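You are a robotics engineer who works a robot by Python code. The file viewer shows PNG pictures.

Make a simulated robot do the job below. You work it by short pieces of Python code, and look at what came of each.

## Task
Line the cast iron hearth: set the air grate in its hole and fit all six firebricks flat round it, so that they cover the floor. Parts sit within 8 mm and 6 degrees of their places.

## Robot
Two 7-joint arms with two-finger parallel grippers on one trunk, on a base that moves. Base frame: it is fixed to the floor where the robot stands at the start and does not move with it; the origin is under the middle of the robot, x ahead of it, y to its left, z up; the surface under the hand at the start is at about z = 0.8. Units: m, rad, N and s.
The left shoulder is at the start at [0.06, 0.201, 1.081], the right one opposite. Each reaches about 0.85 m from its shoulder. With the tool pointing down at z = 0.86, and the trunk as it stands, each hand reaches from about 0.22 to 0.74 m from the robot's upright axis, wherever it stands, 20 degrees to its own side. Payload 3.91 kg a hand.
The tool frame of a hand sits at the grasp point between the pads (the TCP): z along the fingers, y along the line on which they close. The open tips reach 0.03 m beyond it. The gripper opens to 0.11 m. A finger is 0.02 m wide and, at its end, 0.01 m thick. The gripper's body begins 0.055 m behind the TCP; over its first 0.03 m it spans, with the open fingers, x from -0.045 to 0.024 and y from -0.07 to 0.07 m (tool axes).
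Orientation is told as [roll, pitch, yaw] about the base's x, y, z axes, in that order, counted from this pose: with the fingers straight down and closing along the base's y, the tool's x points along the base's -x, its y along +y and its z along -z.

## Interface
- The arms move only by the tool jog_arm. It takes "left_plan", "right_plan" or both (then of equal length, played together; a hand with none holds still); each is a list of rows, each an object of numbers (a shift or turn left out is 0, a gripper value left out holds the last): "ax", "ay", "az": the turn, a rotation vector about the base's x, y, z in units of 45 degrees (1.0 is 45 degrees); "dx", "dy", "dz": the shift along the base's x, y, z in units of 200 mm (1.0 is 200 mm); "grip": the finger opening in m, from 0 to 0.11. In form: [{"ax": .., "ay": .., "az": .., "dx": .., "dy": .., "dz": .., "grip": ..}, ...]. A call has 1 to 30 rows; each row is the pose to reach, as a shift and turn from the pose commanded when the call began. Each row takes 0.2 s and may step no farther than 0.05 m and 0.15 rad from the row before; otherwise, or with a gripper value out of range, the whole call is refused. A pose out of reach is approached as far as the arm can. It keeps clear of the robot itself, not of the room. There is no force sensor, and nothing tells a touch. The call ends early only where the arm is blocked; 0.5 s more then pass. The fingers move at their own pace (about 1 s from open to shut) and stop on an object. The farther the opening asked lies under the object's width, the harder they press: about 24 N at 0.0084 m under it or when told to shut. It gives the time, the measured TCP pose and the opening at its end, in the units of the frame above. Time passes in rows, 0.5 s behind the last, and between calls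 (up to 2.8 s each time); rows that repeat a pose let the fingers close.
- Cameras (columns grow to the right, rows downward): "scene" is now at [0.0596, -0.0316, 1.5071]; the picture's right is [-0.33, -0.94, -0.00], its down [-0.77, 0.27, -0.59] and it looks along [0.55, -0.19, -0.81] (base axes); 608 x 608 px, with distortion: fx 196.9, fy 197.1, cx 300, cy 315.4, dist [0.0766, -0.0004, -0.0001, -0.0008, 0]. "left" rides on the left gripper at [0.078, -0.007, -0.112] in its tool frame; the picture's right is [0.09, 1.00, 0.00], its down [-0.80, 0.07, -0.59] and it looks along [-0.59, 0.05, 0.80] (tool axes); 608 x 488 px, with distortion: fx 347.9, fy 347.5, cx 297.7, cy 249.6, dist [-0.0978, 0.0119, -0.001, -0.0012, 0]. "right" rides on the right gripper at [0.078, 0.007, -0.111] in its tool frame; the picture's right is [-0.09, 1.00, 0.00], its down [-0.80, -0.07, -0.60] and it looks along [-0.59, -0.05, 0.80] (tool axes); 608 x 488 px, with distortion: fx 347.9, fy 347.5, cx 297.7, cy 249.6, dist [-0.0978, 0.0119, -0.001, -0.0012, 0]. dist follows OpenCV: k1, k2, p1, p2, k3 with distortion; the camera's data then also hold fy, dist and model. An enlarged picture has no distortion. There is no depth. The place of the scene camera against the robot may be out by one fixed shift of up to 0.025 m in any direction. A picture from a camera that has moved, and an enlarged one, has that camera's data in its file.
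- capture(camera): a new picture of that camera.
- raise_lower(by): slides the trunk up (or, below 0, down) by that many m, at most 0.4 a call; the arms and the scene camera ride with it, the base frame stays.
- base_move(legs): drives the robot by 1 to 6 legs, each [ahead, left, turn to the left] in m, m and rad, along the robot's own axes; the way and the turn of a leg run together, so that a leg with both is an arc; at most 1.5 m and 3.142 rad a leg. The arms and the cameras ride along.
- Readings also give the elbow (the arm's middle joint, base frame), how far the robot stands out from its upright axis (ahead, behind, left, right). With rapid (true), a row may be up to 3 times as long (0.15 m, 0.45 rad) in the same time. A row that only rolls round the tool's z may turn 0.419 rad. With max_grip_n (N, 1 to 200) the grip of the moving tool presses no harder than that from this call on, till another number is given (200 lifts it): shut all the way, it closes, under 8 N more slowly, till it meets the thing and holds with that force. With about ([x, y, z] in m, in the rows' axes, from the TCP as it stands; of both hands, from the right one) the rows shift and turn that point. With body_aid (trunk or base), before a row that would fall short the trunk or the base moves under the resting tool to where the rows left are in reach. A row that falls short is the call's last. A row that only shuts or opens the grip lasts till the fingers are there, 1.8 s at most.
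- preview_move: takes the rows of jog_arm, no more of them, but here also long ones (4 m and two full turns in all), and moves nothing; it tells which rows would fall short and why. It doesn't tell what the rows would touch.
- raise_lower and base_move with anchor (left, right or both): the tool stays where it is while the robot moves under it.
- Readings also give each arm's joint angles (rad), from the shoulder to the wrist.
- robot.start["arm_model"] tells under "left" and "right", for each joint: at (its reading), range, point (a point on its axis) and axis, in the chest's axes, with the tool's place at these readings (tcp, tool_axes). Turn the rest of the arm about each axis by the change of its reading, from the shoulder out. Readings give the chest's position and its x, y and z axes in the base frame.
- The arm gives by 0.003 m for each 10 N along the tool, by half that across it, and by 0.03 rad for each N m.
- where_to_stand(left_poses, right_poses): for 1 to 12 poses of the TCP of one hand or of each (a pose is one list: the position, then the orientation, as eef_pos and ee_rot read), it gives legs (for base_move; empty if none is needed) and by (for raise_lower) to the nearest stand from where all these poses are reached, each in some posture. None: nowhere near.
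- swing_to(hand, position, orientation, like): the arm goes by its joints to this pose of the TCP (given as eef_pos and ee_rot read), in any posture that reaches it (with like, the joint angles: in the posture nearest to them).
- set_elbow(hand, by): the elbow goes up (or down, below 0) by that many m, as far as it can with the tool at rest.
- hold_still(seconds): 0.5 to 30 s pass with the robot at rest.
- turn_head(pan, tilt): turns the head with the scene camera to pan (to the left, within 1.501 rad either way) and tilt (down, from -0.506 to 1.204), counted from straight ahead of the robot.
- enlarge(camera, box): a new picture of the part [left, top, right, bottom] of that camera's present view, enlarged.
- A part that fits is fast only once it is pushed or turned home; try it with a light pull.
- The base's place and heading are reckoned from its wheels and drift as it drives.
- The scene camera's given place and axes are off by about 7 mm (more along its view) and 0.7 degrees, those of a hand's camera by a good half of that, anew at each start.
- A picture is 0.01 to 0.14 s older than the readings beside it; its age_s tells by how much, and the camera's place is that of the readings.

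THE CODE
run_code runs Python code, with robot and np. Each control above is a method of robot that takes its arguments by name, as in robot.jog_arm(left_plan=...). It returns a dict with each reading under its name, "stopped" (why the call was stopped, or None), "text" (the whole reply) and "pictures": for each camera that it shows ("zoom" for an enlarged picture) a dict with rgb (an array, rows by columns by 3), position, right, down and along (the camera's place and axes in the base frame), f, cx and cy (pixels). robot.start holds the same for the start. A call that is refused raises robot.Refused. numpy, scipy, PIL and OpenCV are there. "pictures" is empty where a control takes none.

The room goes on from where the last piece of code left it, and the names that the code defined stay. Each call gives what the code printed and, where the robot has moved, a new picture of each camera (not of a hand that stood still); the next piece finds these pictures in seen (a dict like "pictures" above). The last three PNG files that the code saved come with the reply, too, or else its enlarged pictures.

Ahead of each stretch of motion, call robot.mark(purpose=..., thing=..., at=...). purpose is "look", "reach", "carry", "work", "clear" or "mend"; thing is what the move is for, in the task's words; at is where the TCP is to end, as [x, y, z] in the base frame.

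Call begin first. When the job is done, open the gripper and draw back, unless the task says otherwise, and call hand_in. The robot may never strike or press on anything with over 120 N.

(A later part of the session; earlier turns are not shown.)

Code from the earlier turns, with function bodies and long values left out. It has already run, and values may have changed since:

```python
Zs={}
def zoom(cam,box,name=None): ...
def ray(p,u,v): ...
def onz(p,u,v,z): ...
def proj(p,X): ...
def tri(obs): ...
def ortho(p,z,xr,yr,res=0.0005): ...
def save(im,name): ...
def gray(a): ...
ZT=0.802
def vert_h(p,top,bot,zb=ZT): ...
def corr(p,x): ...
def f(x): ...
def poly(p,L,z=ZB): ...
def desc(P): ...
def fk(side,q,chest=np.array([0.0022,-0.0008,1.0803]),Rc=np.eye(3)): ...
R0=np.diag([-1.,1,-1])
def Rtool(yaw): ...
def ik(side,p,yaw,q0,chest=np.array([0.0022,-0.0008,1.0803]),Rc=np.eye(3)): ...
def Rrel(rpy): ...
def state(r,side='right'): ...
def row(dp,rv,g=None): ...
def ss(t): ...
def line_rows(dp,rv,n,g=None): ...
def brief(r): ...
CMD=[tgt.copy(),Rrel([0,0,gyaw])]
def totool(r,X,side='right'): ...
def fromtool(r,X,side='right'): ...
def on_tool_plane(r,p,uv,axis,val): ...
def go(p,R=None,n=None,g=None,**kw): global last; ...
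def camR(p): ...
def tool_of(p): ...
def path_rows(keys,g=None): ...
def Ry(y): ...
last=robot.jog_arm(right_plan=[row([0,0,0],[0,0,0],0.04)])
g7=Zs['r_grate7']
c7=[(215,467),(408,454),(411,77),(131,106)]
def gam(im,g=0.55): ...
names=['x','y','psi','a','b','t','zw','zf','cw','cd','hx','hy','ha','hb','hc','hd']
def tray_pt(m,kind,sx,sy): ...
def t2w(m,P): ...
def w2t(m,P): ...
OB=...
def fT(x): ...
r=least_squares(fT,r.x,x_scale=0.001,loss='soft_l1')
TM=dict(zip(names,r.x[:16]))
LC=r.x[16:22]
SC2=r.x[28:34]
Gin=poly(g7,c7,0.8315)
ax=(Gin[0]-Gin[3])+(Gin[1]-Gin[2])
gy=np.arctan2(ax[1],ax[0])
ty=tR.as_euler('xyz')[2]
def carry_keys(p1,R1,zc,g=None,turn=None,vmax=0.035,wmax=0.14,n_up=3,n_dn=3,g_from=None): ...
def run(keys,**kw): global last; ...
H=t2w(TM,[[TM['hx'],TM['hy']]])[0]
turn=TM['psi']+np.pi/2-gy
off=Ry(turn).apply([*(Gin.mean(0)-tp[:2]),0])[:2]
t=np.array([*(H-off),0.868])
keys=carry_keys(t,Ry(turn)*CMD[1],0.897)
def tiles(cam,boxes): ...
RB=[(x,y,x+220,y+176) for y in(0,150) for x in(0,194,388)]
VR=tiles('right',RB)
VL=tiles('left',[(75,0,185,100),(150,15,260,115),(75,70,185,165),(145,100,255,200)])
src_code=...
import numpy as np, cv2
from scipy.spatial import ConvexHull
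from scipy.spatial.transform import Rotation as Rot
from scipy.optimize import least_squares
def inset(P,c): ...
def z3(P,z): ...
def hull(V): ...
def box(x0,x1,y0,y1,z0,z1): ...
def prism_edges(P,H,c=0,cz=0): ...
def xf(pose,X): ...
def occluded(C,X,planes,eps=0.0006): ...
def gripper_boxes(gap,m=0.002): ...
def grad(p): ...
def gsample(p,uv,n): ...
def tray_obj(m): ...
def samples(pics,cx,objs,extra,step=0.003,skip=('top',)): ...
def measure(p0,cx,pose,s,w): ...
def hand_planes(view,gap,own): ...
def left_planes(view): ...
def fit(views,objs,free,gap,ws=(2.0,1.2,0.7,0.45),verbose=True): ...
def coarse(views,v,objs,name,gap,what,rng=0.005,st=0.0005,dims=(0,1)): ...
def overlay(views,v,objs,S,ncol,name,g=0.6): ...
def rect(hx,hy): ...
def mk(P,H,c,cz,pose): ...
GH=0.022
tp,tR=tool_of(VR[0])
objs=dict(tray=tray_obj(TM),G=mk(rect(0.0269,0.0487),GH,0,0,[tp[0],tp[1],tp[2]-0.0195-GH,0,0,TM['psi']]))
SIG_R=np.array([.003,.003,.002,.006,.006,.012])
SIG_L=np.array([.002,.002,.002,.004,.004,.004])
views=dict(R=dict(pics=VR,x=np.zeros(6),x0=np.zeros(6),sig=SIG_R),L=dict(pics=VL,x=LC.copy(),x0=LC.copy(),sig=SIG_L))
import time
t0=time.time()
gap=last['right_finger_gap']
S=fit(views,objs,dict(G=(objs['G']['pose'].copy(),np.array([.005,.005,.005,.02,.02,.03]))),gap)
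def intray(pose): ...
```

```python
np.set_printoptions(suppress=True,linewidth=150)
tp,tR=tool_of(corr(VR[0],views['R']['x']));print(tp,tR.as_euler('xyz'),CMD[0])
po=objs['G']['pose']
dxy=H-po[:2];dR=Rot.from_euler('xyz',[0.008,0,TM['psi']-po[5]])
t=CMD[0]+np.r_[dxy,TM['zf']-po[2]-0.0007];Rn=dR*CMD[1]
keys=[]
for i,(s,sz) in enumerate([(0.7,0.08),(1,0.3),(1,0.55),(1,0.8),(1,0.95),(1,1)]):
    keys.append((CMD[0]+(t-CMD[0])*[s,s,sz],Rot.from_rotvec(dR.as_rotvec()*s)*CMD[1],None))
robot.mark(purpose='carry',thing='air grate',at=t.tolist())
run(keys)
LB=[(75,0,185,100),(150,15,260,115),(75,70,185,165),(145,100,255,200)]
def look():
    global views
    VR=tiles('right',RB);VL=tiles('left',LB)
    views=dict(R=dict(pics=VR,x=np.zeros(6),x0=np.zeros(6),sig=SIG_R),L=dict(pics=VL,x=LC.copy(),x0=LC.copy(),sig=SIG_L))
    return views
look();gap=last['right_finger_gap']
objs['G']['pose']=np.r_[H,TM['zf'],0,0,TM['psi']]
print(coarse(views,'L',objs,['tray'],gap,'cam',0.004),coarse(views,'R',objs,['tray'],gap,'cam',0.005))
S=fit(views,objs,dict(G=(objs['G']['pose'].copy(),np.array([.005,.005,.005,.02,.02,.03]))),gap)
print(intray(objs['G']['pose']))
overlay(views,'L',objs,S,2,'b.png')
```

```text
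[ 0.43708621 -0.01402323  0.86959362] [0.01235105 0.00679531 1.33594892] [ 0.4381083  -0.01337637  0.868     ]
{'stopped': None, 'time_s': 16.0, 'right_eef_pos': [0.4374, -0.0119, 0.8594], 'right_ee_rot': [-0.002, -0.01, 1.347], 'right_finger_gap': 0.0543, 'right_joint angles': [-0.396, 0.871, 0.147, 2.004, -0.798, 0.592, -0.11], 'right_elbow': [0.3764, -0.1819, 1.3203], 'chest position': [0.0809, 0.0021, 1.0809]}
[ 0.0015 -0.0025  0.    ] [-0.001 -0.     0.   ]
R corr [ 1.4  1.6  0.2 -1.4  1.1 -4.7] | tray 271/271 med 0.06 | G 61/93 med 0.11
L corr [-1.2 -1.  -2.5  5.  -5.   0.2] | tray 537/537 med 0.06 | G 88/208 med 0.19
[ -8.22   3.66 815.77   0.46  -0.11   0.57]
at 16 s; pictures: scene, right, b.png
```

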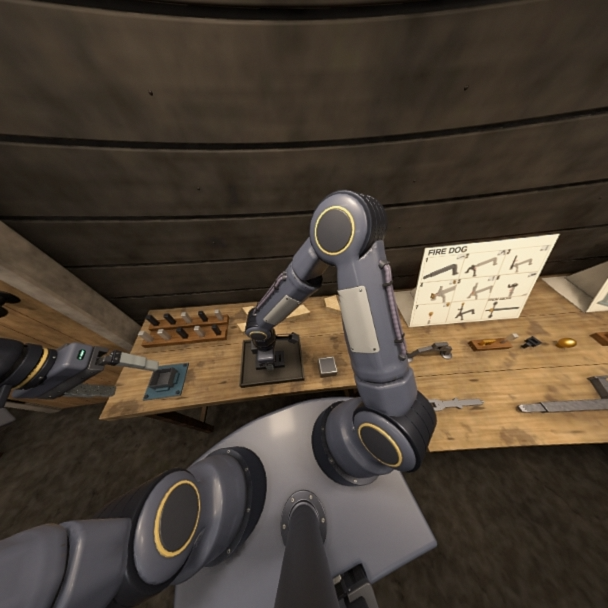

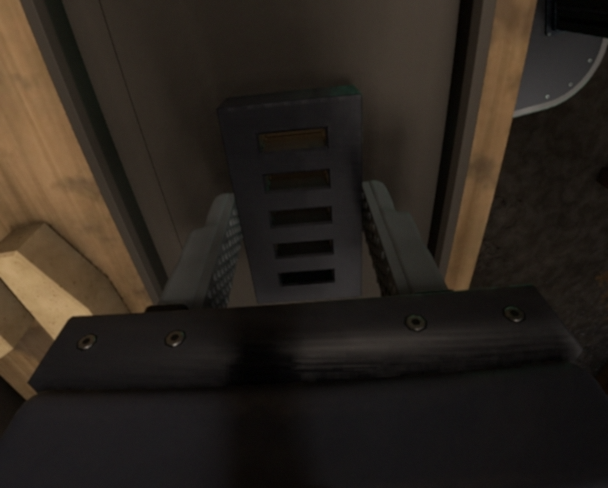

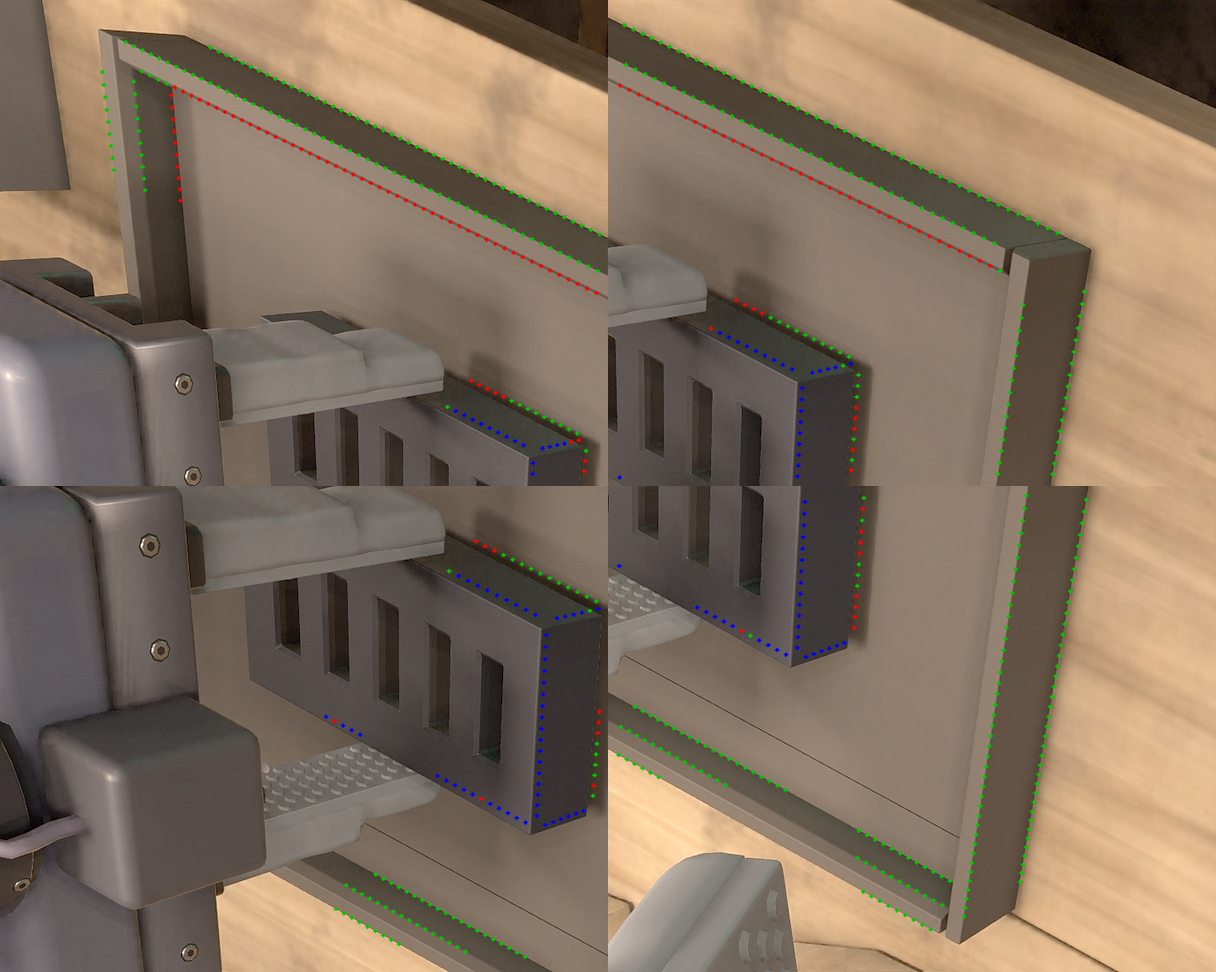

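```python
objs['G']['pose']=np.r_[H,0.820,0,0,TM['psi']]
print(coarse(views,'L',objs,['G'],gap,'obj',0.004))
S=fit(views,objs,dict(G=(objs['G']['pose'].copy(),np.array([.005,.005,.005,.02,.02,.03]))),gap)
print(intray(objs['G']['pose']))
tp,tR=tool_of(corr(views['R']['pics'][0],views['R']['x']));print(tp,tR.as_euler('xyz'),CMD[0],CMD[1].as_euler('xyz'))
overlay(views,'L',objs,S,2,'b.png');overlay(views,'R',objs,S,3,'a.png')
z=zoom('scene',[245,345,295,385],'s_g');save(gam(z['rgb']),'c.png')
```

```text
[0.     0.0015 0.    ]
R corr [ 2.1 -0.   0.3 -0.3  6.7 -5. ] | tray 270/270 med 0.06 | G 64/92 med 0.10
L corr [-1.2 -1.  -2.5  5.1 -4.9  0.2] | tray 541/541 med 0.06 | G 213/213 med 0.10
[ -7.24   4.21 818.19   0.61  -0.38   0.08]
[ 0.43868803 -0.01071356  0.85863353] [ 0.00788223 -0.00670739  1.3510508 ] [ 0.43911888 -0.01222043  0.85298066] [ 0.00184578 -0.00778416  1.34853831]
at 16 s; pictures: b.png, a.png, c.png
```

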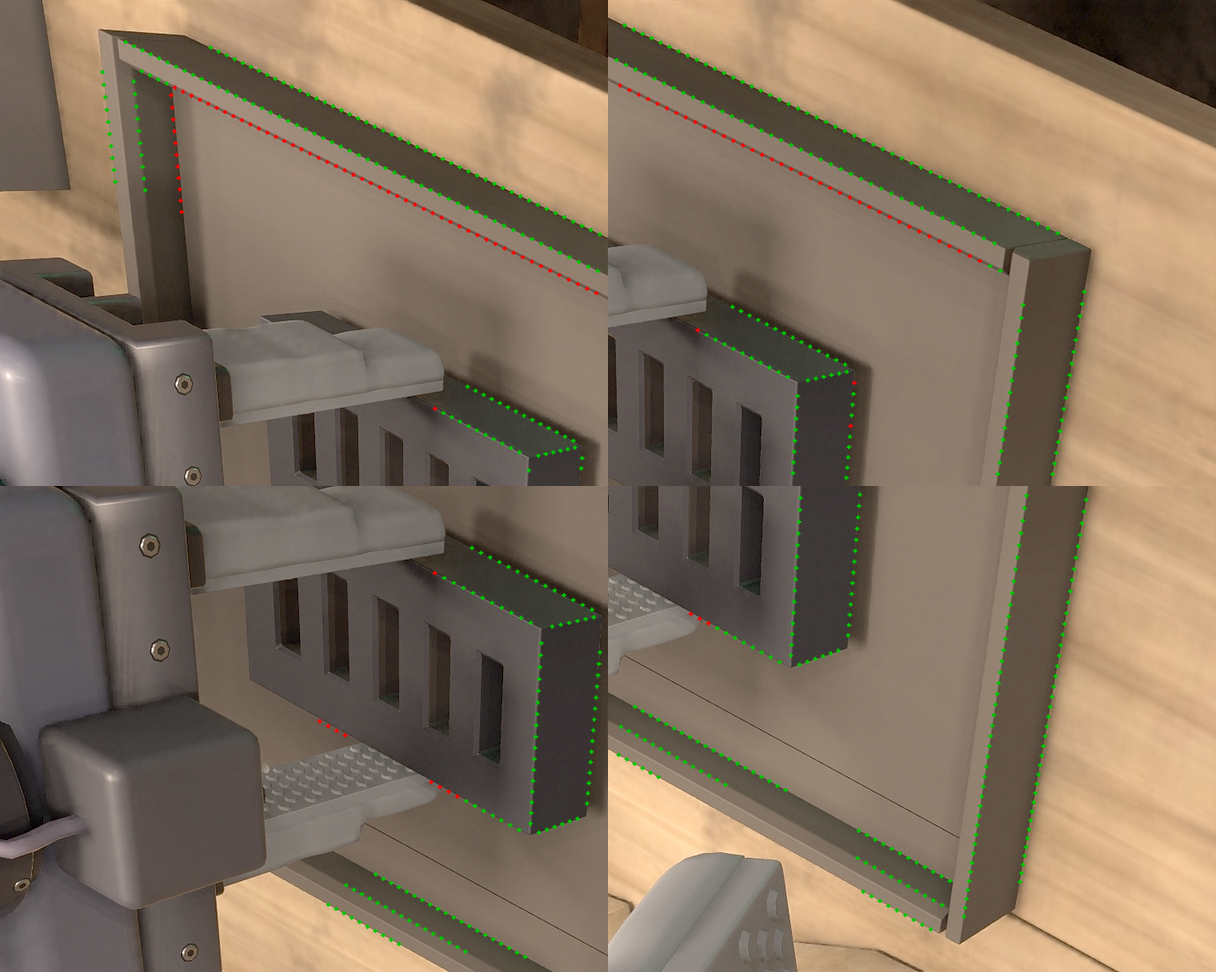

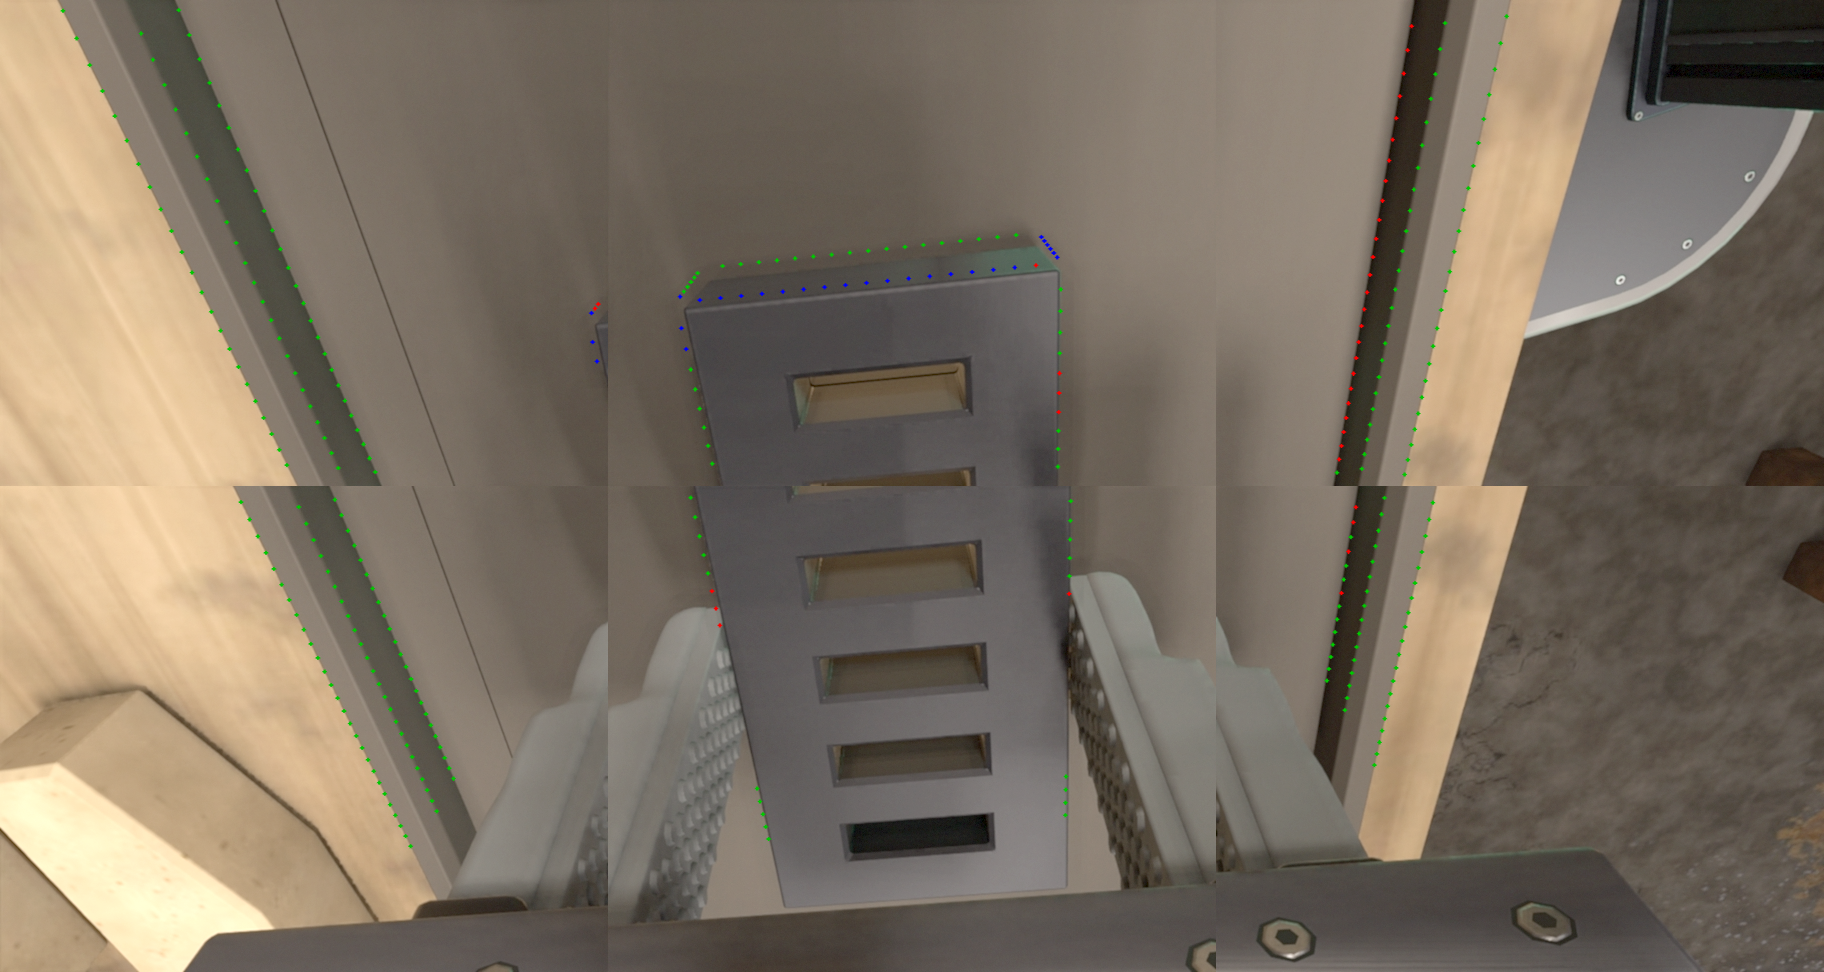

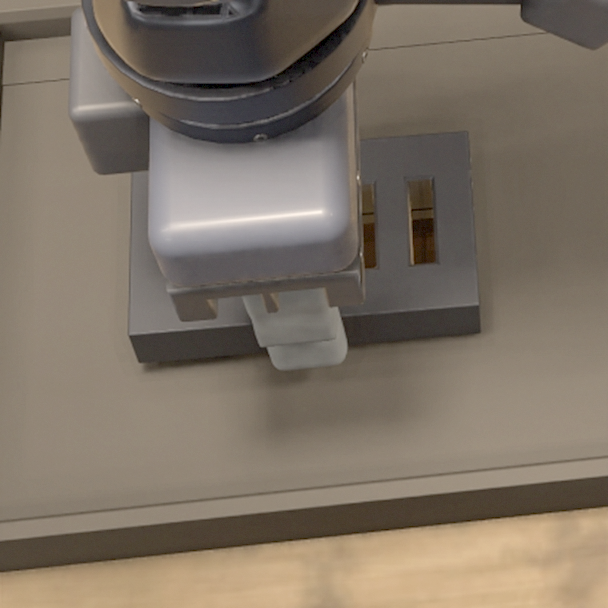

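```python
SB=[(236,330,306,392)]
SIG_S=np.array([.003,.003,.003,.004,.004,.004])
views['S']=dict(pics=tiles('scene',SB),x=SC2.copy(),x0=SC2.copy(),sig=SIG_S)
print(coarse(views,'S',objs,['tray'],gap,'cam',0.005))
print(coarse(views,'R',objs,['G','tray'],gap,'cam',0.004))
S=fit(views,objs,dict(G=(objs['G']['pose'].copy(),np.array([.005,.005,.005,.02,.02,.03]))),gap)
print(intray(objs['G']['pose']))
tp,tR=tool_of(corr(views['R']['pics'][0],views['R']['x']));print(tp,tR.as_euler('xyz'),CMD[0],CMD[1].as_euler('xyz'))
overlay(views,'R',objs,S,3,'a.png');overlay(views,'S',objs,S,1,'c.png')
z=zoom('left',[160,60,215,130],'l_g');save(gam(z['rgb']),'b.png')
```

```text
[-0. -0.  0.]
[0.     0.0015 0.    ]
R corr [ 1.8 -1.7  0.4 -0.6  7.3 -5. ] | tray 270/270 med 0.07 | G 87/87 med 0.06
L corr [-1.1 -1.  -2.3  5.4 -4.7  0.2] | tray 543/543 med 0.06 | G 221/221 med 0.11
S corr [ -0.    5.  -12.7   6.6   4.8   8. ] | tray 291/291 med 0.10 | G 24/24 med 0.09
[ -7.3    4.41 817.98   1.04  -0.38   0.02]
[ 0.43833774 -0.01242916  0.85864167] [ 0.00839959 -0.00632023  1.35099997] [ 0.43911888 -0.01222043  0.85298066] [ 0.00184578 -0.00778416  1.34853831]
at 16 s; pictures: a.png, c.png, b.png
```

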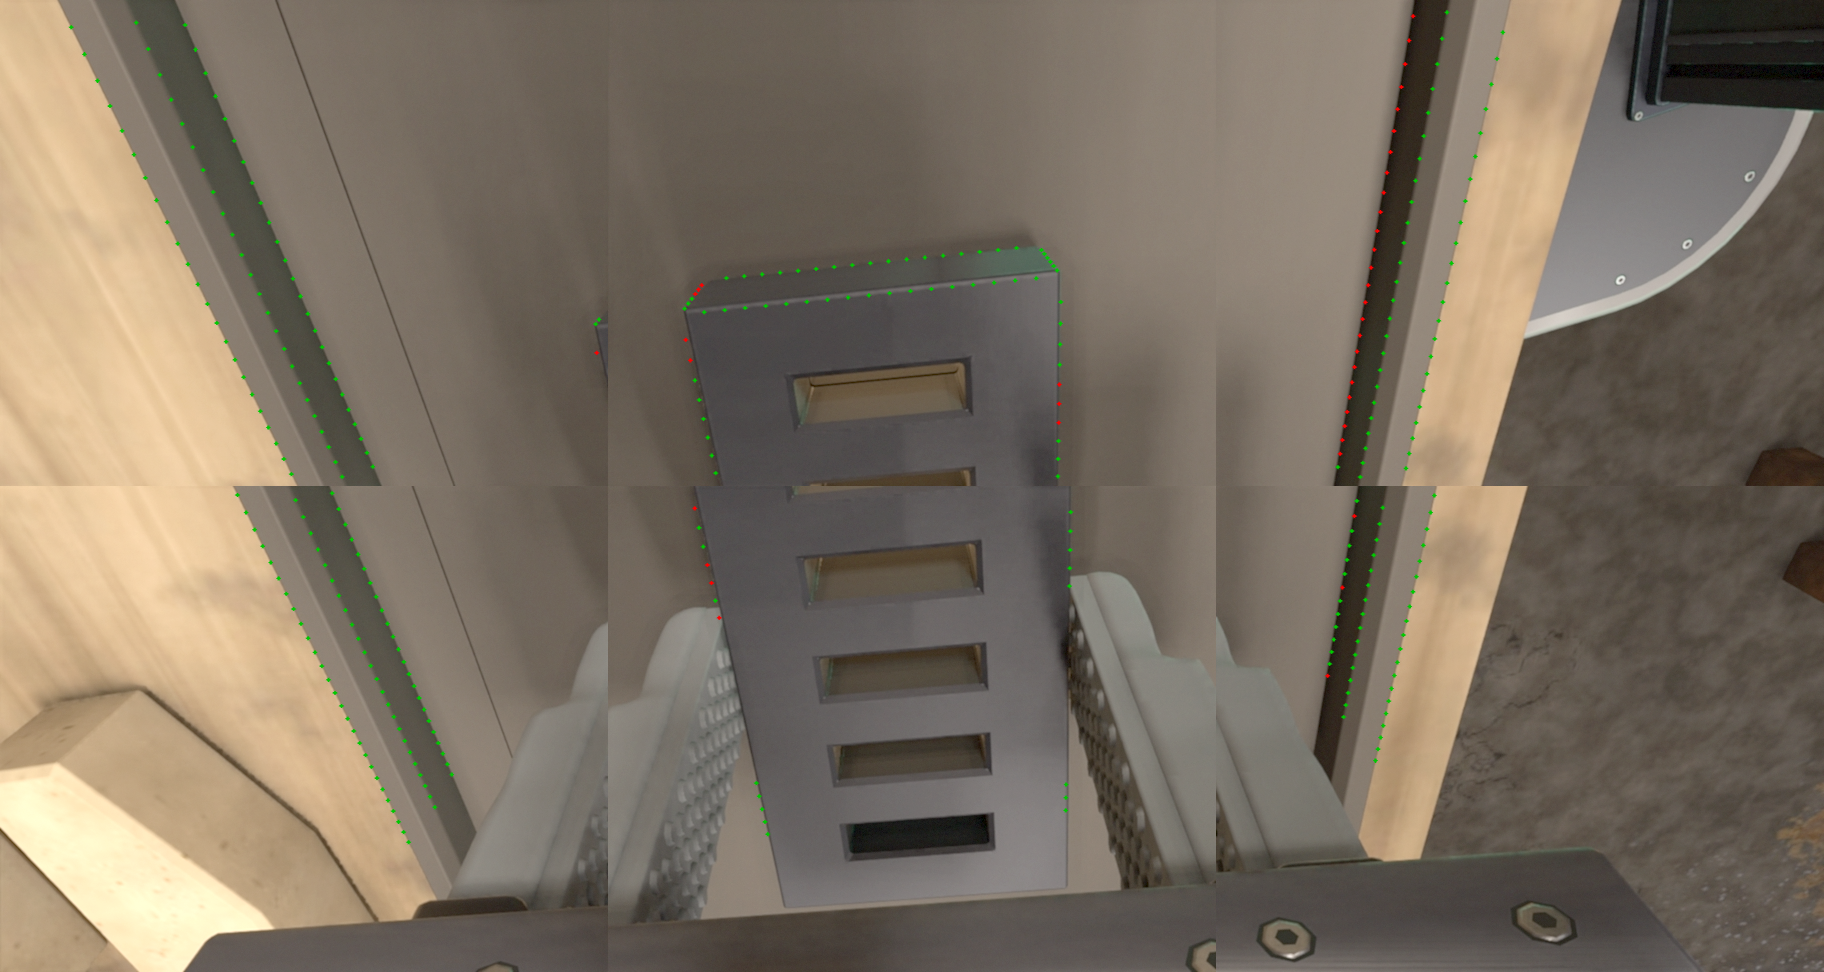

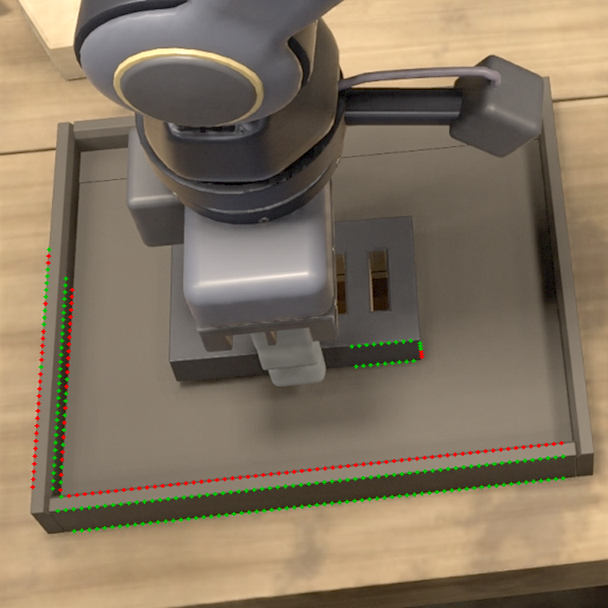

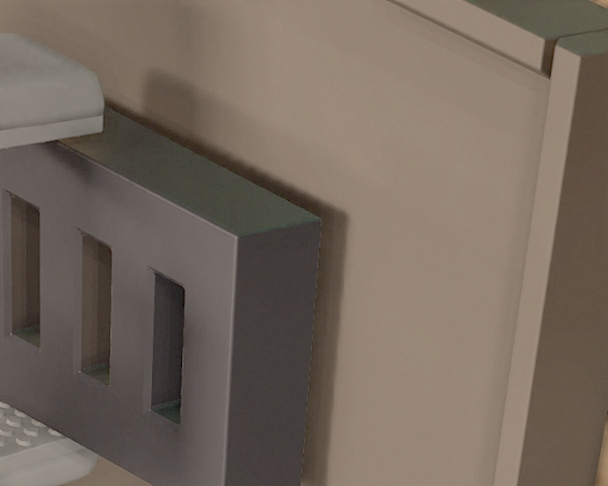

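```python
def tv(dx,dy): 
    c,s=np.cos(TM['psi']),np.sin(TM['psi']);return np.array([c*dx-s*dy,s*dx+c*dy,0])
c0=CMD[0].copy();d=tv(0,-0.0018)
keys=[(c0+d*0.4+[0,0,0.004],CMD[1],None),(c0+d+[0,0,0.005],CMD[1],None),(c0+d+[0,0,0.0035],CMD[1],None),(c0+d+[0,0,0.001],CMD[1],None),(c0+d+[0,0,-0.0005],CMD[1],None)]
robot.mark(purpose='work',thing='air grate',at=keys[-1][0].tolist())
run(keys)
def look(scene=False):
    global views
    VR=tiles('right',RB);VL=tiles('left',LB)
    views=dict(R=dict(pics=VR,x=np.zeros(6),x0=np.zeros(6),sig=SIG_R),L=dict(pics=VL,x=LC.copy(),x0=LC.copy(),sig=SIG_L))
    if scene: views['S']=dict(pics=tiles('scene',SB),x=SC2.copy(),x0=SC2.copy(),sig=SIG_S)
    return views
look();gap=last['right_finger_gap']
objs['G']['pose']=np.r_[H,last['right_eef_pos'][2]-0.0410,0,0,TM['psi']]
print(coarse(views,'L',objs,['tray'],gap,'cam',0.004),coarse(views,'R',objs,['tray','G'],gap,'cam',0.005))
S=fit(views,objs,dict(G=(objs['G']['pose'].copy(),np.array([.005,.005,.005,.02,.02,.03]))),gap)
print(intray(objs['G']['pose']))
overlay(views,'L',objs,S,2,'b.png')
```

```text
{'stopped': None, 'time_s': 17.0, 'right_eef_pos': [0.4376, -0.0128, 0.8567], 'right_ee_rot': [0.0, -0.005, 1.347], 'right_finger_gap': 0.0547, 'right_joint angles': [-0.396, 0.871, 0.143, 2.007, -0.798, 0.593, -0.11], 'right_elbow': [0.3781, -0.1808, 1.3226], 'chest position': [0.0808, 0.0023, 1.0811]}
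[ 0.0005 -0.001   0.    ] [-0.001  -0.0005  0.    ]
R corr [ 1.7  0.7 -0.3 -3.   5.4 -5.1] | tray 266/266 med 0.06 | G 82/87 med 0.17
L corr [-1.  -0.7 -1.7  3.5 -4.2  0.6] | tray 539/539 med 0.06 | G 83/218 med 0.13
[ -7.78   4.66 814.65   2.43  -0.94   0.61]
at 17 s; pictures: scene, b.png
```

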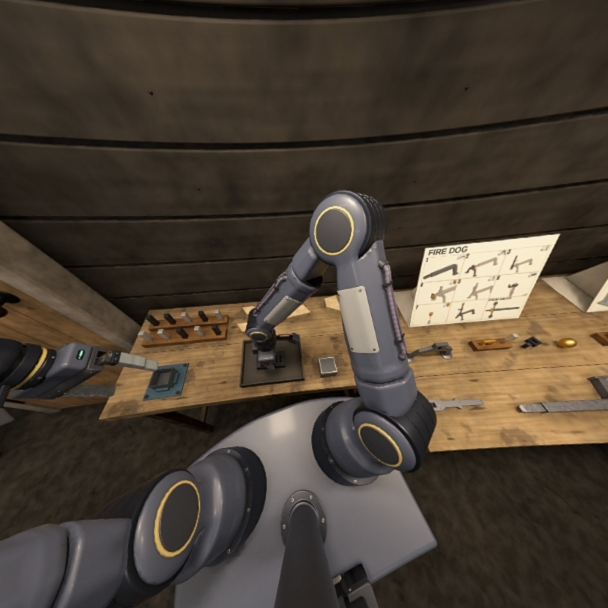

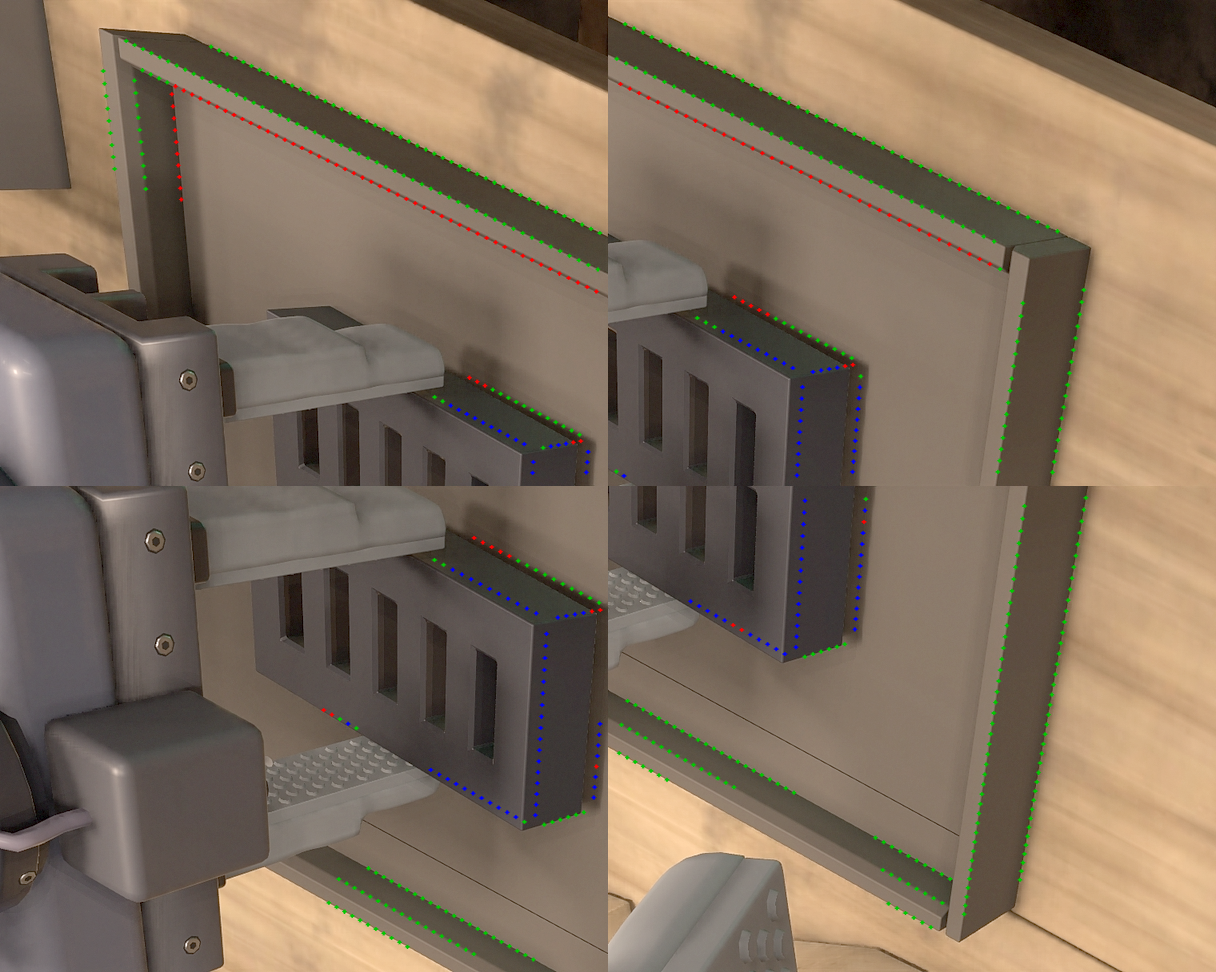

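```python
pL=[corr(p,views['L']['x']) for p in views['L']['pics']]
hx_,hy_=0.0269,0.0487
CP=[(2,[-hx_,hy_,GH],534,140),(2,[hx_,hy_,GH],524,343),(2,[hx_,-hy_,GH],255,184),(2,[-hx_,hy_,0],594,125),(2,[hx_,hy_,0],581,326),(0,[-hx_,-hy_,GH],266,310),(0,[-hx_,-hy_,0],330,306)]
p0=np.r_[H,0.817,0,0,TM['psi']]
r=least_squares(lambda x:np.concatenate([proj(pL[i],xf(x,np.array(X)))[0]-[u,v] for i,X,u,v in CP]+[(x-p0)[2:3]/0.0007]),p0)
print(intray(r.x),r.fun.round(1));objs['G']['pose']=r.x
views['R']['x'][:]=0
print(coarse(views,'R',objs,['tray','G'],gap,'cam',0.005))
S=fit(views,objs,dict(G=(objs['G']['pose'].copy(),np.array([.005,.005,.005,.03,.03,.03]))),gap)
print(intray(objs['G']['pose']))
overlay(views,'L',objs,S,2,'b.png');overlay(views,'R',objs,S,3,'a.png')
z=zoom('scene',[245,345,295,385],'s_g');save(gam(z['rgb']),'c.png')
```

```text
[ -7.12   3.16 815.38   4.17   0.37   0.04] [-2.  -1.7 -1.9  1.5  0.3  0.8  3.4  1.2  1.6 -0.3 -1.3 -0.3 -0.5 -0.9 -2.3]
[-0.0005  0.002   0.    ]
R corr [ 2.8 -1.6 -0.  -1.6 14.  -5.5] | tray 270/270 med 0.08 | G 86/86 med 0.10
L corr [-1.  -0.7 -1.5  3.8 -4.1  0.8] | tray 541/541 med 0.06 | G 224/224 med 0.13
[ -7.14   2.82 815.8    3.58  -0.25  -0.51]
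at 17 s; pictures: b.png, a.png, c.png
```

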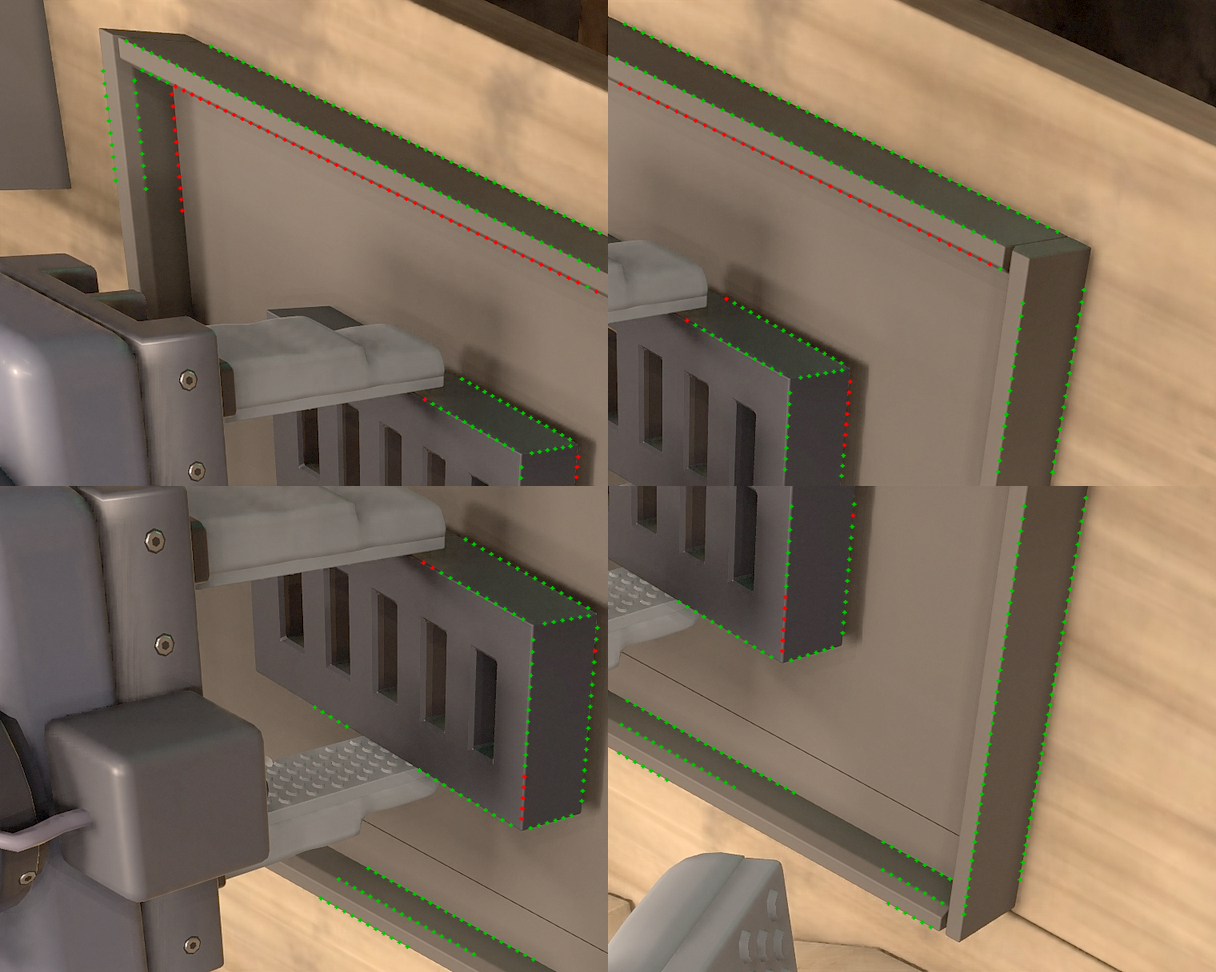

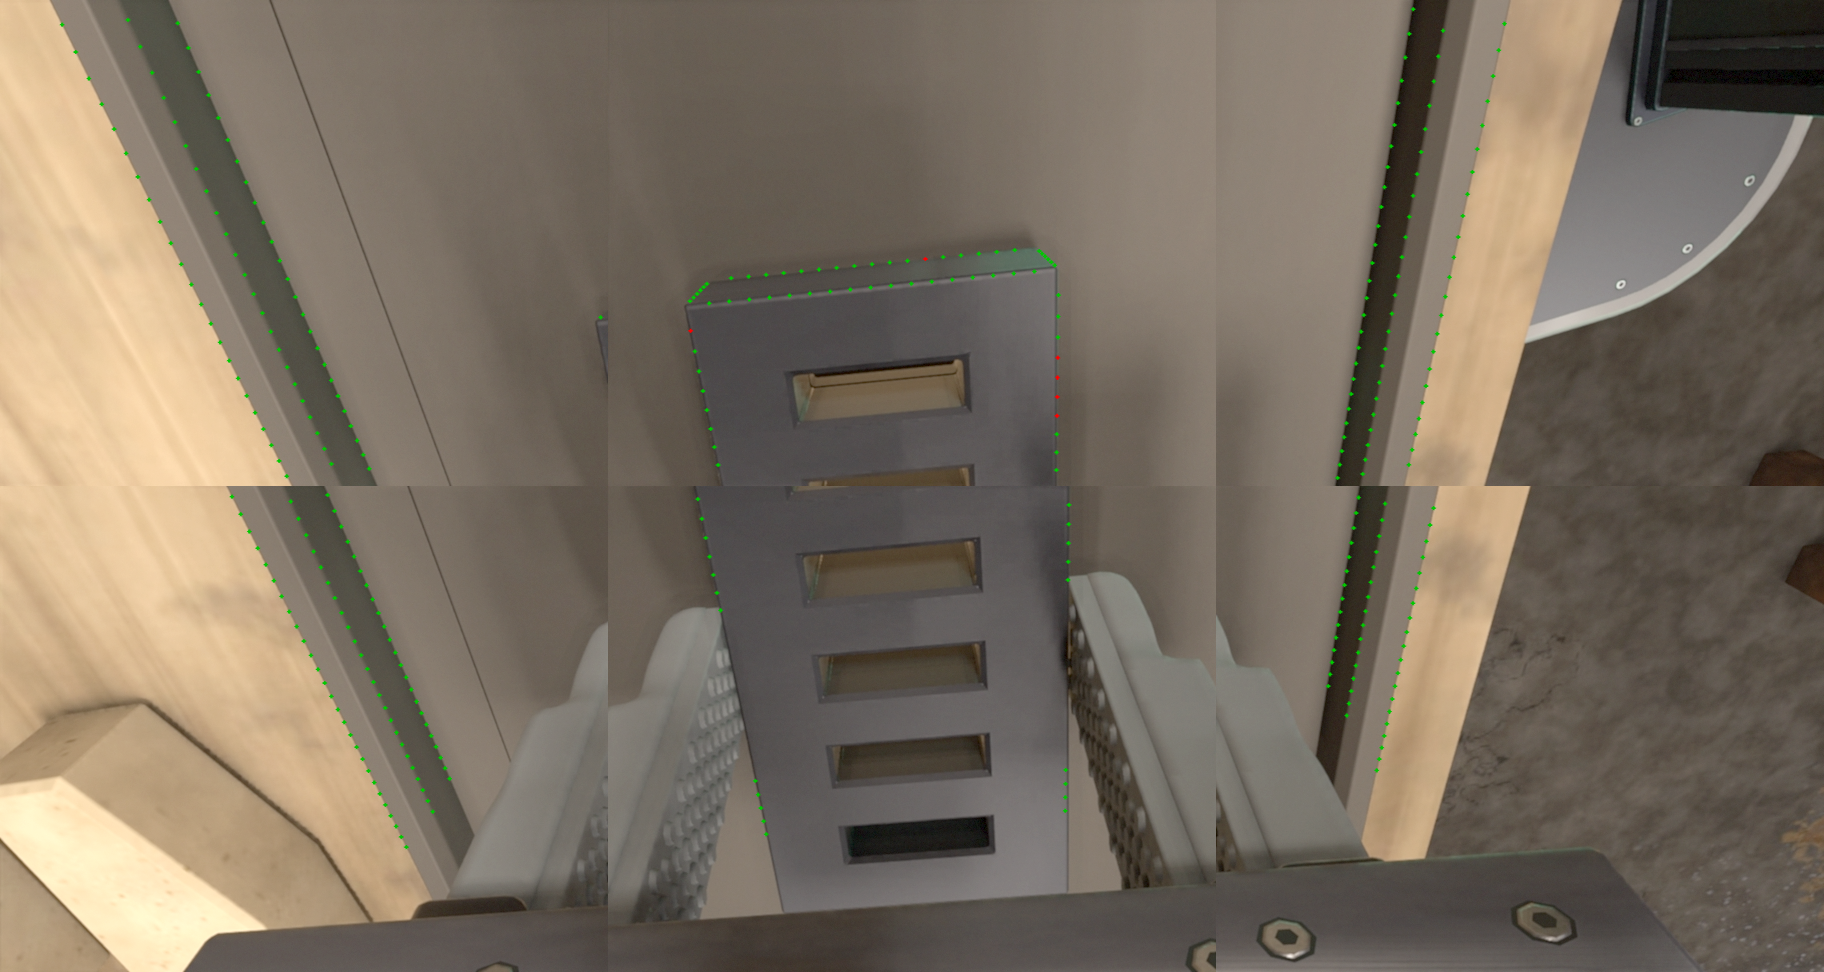

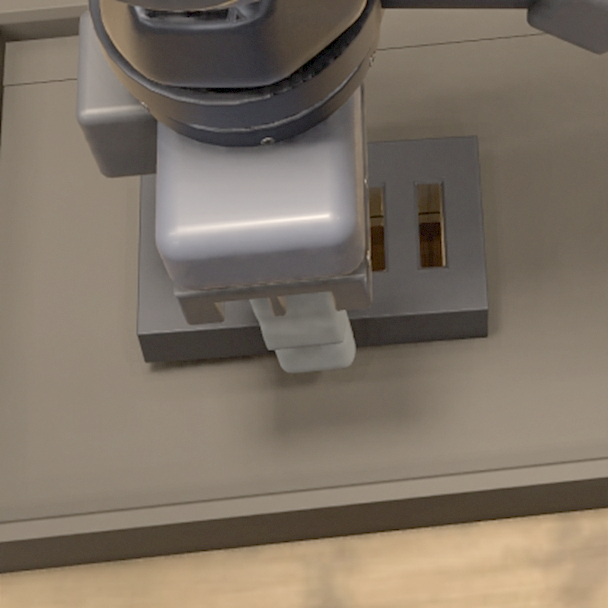

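```python
def tray_full(m,hole=True):
    o=tray_obj(m);E=o['E'];up=np.array([0,0,1.]);c=np.array([m['hx'],m['hy'],0])
    if hole:
      for n,d,e in[(np.array([1.,0,0]),m['hb'],m['ha']),(np.array([-1.,0,0]),m['hb'],m['ha']),(np.array([0,1.,0]),m['ha'],m['hb']),(np.array([0,-1.,0]),m['ha'],m['hb'])]:
        tt=np.cross(up,n);f=lambda r,s,z:c+n*r+tt*s+up*z
        nc=-n*m['hd']+up*m['hc'];nc/=np.linalg.norm(nc)
        E+=[(f(d,-e,m['zf']-m['hd']),f(d,e,m['zf']-m['hd']),-n,nc,'mid')]
    # wall edges: use the top chamfer edge where the chamfer faces away
    return o
def shape_fit(vs,make,pn,par,sig,ws=(0.8,0.5,0.35),name='tray',others=lambda v:{}):
    """refine shape parameters par[pn] of one object together with the camera poses"""
    par=dict(par);par0=dict(par)
    for w in ws:
        SS=[]
        o=make(par)
        for V in vs:
            ob={name:o};ob.update(V.get('others',{}))
            ex=[]
            if V.get('gap'):ex=hand_planes(V,V['gap'],True)
            if V.get('hand'):ex=hand_planes(V['hand'],V['hand']['gap'],False)
            Sv=[s for s in samples(V['pics'],V['x'],ob,ex) if s['obj']==name]
            for s in Sv:
                p=V['pics'][s['ip']];mmpx=np.linalg.norm(xf(o['pose'],s['X']).mean(0)-p['position'])/p['f']*1000
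                measure(p,V['x'],o['pose'],s,max(2,round(w/mmpx)))
                A=np.array([o['E'][i][0] for i in s['id']]);Bb=np.array([o['E'][i][1] for i in s['id']])
                s['s']=np.linalg.norm(s['X']-A,axis=1)/np.linalg.norm(Bb-A,axis=1)
            SS.append(Sv)
        def res(x):
            m=dict(par);m.update(zip(pn,x));o=make(m);A=np.array([e[0] for e in o['E']]);Bb=np.array([e[1] for e in o['E']]);out=[]
            for iv,V in enumerate(vs):
                cx=x[len(pn)+6*iv:][:6]
                for s in SS[iv]:
                    s['X']=A[s['id']]+s['s'][:,None]*(Bb-A)[s['id']]
                    e=((proj(corr(V['pics'][s['ip']],cx),xf(o['pose'],s['X']))-s['uv'])*s['n']).sum(1)*s['mm'];s['e']=e
                    e=e/0.2;out.append(np.sign(e)*np.sqrt(np.log1p(e*e))*s['w']*0.6)
                out.append((cx-V['x0'])/V['sig'])
            out.append(np.array([(m[k]-par0[k])/sig.get(k,0.003) for k in pn]))
            return np.concatenate(out)
        x=np.concatenate([[par[k] for k in pn]]+[V['x'] for V in vs])
        r=least_squares(res,x,x_scale=0.002,max_nfev=12);res(r.x)
        par.update(zip(pn,r.x))
        for iv,V in enumerate(vs):V['x']=r.x[len(pn)+6*iv:][:6]
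    for V,Sv in zip(vs,SS):
        e=np.concatenate([s['e'][s['w']>0] for s in Sv]);print((V['x']*1000).round(1),len(e),np.median(np.abs(e)).round(3),(np.abs(e)>0.3).mean().round(2))
    return par,SS
def mv(pics,x,sig,**k):return dict(pics=pics,x=np.array(x,float).copy(),x0=np.array(x,float).copy(),sig=sig,**k)
vs=[mv([Zs[k] for k in('l_c3','l_c4','l_c1b','l_c2b','l_holeb')],LC,SIG_L),mv([Zs['l_hearth']],[-0.0002,0.001,0.0013,0.0061,0.0007,-0.0014],SIG_L),
    mv([Zs['s_tray']],SC2,SIG_S),mv([Zs['l_hearth2']],np.zeros(6),SIG_R),mv([Zs['r_hearth']],np.zeros(6),SIG_R)]
for V in vs[3:]:
    vv={'X':V};print(coarse(vv,'X',dict(tray=tray_full(TM)),['tray'],0,'cam',0.006));fit(vv,dict(tray=tray_full(TM)),{},0)
Gb=dict(objs['G']);Gb['blind']=True
vs.append(dict(views['R'],gap=gap,others=dict(G=Gb)))
pn=['a','b','t','zw','zf','cd','hx','hy','ha','hb','hd']
TM2,SS=shape_fit(vs,tray_full,pn,TM,{})
print({k:float(round(v*1000,2)) for k,v in TM2.items()})
ob=dict(tray=tray_full(TM2))
for i,(nm,nc) in enumerate([('a.png',5),('b.png',1),('c.png',1)]):overlay({'X':vs[i]},'X',ob,{'X':SS[i]},nc,nm)
```

```text
[ 0.0015 -0.002   0.    ]
X corr [-1.8  4.8  0.3 -6.3 -0.2 -2.5] | tray 369/369 med 0.12
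[-0.0005 -0.0015  0.    ]
X corr [ 0.7  3.7 -2.2  2.9  3.  -5.7] | tray 348/371 med 0.07
[-0.2 -0.9 -0.1  3.3 -1.6  2.5] 496 0.045 0.13
[-2.1  1.1  0.8  6.3 -4.8  0.8] 542 0.046 0.16
[  2.6   3.9 -18.2   9.3   5.7   9. ] 608 0.039 0.0
[-0.9  3.2  0.7 -2.4  2.6 -1.5] 398 0.073 0.21
[ 0.   3.3 -0.8  1.8  3.1 -6.2] 350 0.068 0.04
[ 2.1 -0.5  0.1 -1.6  9.  -4.9] 270 0.056 0.0
{'x': 444.37, 'y': -18.42, 'psi': -222.7, 'a': 99.86, 'b': 76.53, 't': 7.07, 'zw': 829.17, 'zf': 813.85, 'cw': 1.94, 'cd': 3.45, 'hx': -7.55, 'hy': 3.02, 'ha': 40.08, 'hb': 18.21, 'hc': 1.53, 'hd': 1.57}
at 17 s; pictures: b.png, c.png
```

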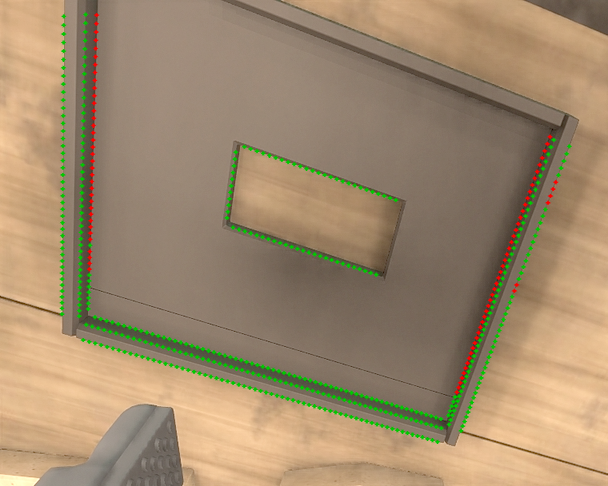

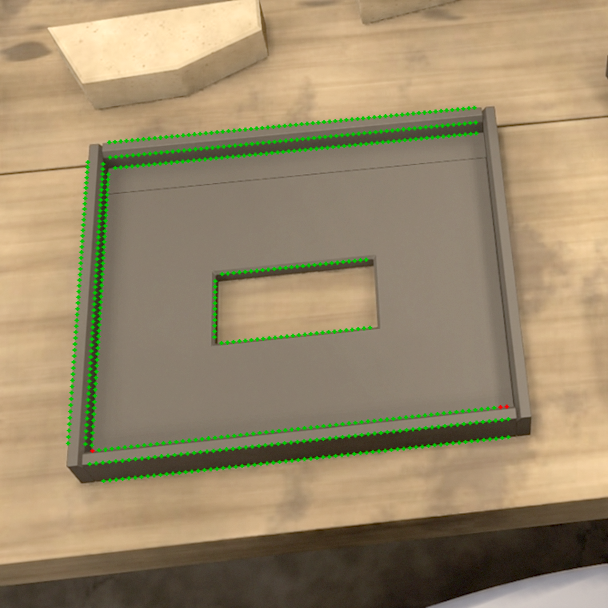

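```python
TM=TM2;objs['tray']=tray_obj(TM);LC=vs[0]['x'].copy();SC2=vs[2]['x'].copy();H=t2w(TM,[[TM['hx'],TM['hy']]])[0]
c0=CMD[0].copy();d=tv(-0.0002,-0.0016)
keys=[(c0+d*0.5+[0,0,0.002],CMD[1],None),(c0+d+[0,0,0.002],CMD[1],None),(c0+d+[0,0,0.001],CMD[1],None),(c0+d,CMD[1],None)]
robot.mark(purpose='work',thing='air grate',at=keys[-1][0].tolist())
run(keys)
def score(views,objs,name,gap,poses):
    sc=np.zeros(len(poses))
    Rs=Rot.from_euler('xyz',poses[:,3:]).as_matrix()
    for v,V in views.items():
        ex=hand_planes(views['R'],gap,v=='R')
        if v=='L':ex=ex+left_planes(V)
        for s in samples(V['pics'],V['x'],objs,ex,0.004):
            if s['obj']!=name:continue
            p=corr(V['pics'][s['ip']],V['x']);pose=objs[name]['pose'];uv=proj(p,xf(pose,s['X']));t=proj(p,xf(pose,s['X']+s['T']*0.0005))-uv;t/=np.linalg.norm(t,axis=1)[:,None];n=np.c_[-t[:,1],t[:,0]]
            Xw=np.einsum('kij,nj->nki',Rs,s['X'])+poses[None,:,:3]
            U=proj(p,Xw.reshape(-1,3)).reshape(len(uv),len(poses),2)
            g=np.max([np.linalg.norm(gsample(V['pics'][s['ip']],U+o*n[:,None,:],n),axis=2) for o in(-1.5,0,1.5)],0)
            sc+=np.sqrt(np.minimum(g,0.15)).sum(0)
    return sc
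def search(views,objs,name,gap,sig,N=3000,it=4):
    rs=np.random.default_rng(0);mu=objs[name]['pose'].copy();pop=mu+rs.normal(size=(N,6))*sig
    for k in range(it):
        sc=score(views,objs,name,gap,pop);el=pop[np.argsort(-sc)[:30]]
        pop=np.vstack([el,el[rs.integers(0,30,N)]+rs.normal(size=(N,6))*np.array(sig)*0.3*0.6**k])
    objs[name]['pose']=el[0].copy();return el[0]
look();gap=last['right_finger_gap']
objs['G']['pose']=np.r_[H,last['right_eef_pos'][2]-0.0400,0,0,TM['psi']]
print(coarse(views,'L',objs,['tray'],gap,'cam',0.004),coarse(views,'R',objs,['tray','G'],gap,'cam',0.005))
fit(views,dict(tray=objs['tray'],G=dict(objs['G'],blind=True)),{},gap)
search(views,objs,'G',gap,[.001,.0015,.0015,.02,.007,.007])
S=fit(views,objs,dict(G=(objs['G']['pose'].copy(),np.array([.005,.005,.005,.02,.02,.03]))),gap,ws=(1.2,0.7,0.45))
print(intray(objs['G']['pose']))
overlay(views,'L',objs,S,2,'b.png')
```

```text
{'stopped': None, 'time_s': 18.1, 'right_eef_pos': [0.4373, -0.015, 0.854], 'right_ee_rot': [0.0, -0.001, 1.347], 'right_finger_gap': 0.0547, 'right_joint angles': [-0.398, 0.876, 0.138, 2.007, -0.803, 0.588, -0.105], 'right_elbow': [0.3787, -0.1819, 1.3215], 'chest position': [0.0812, 0.0025, 1.0808]}
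[ 0.0005 -0.001   0.    ] [-0.    -0.001  0.   ]
R corr [ 1.2 -0.3  0.9  0.1 10.1 -7.2] | tray 267/267 med 0.06
L corr [-0.9 -0.3 -0.1  5.  -3.2  0.8] | tray 531/531 med 0.04
R corr [ 1.4 -0.3  0.9  0.2 11.3 -7.2] | tray 267/267 med 0.05 | G 89/89 med 0.08
L corr [-1.  -0.3 -0.1  5.  -3.3  0.8] | tray 528/529 med 0.04 | G 210/221 med 0.09
[ -7.49   1.86 813.66   0.69  -0.12  -0.22]
at 18 s; pictures: scene, right, b.png
```

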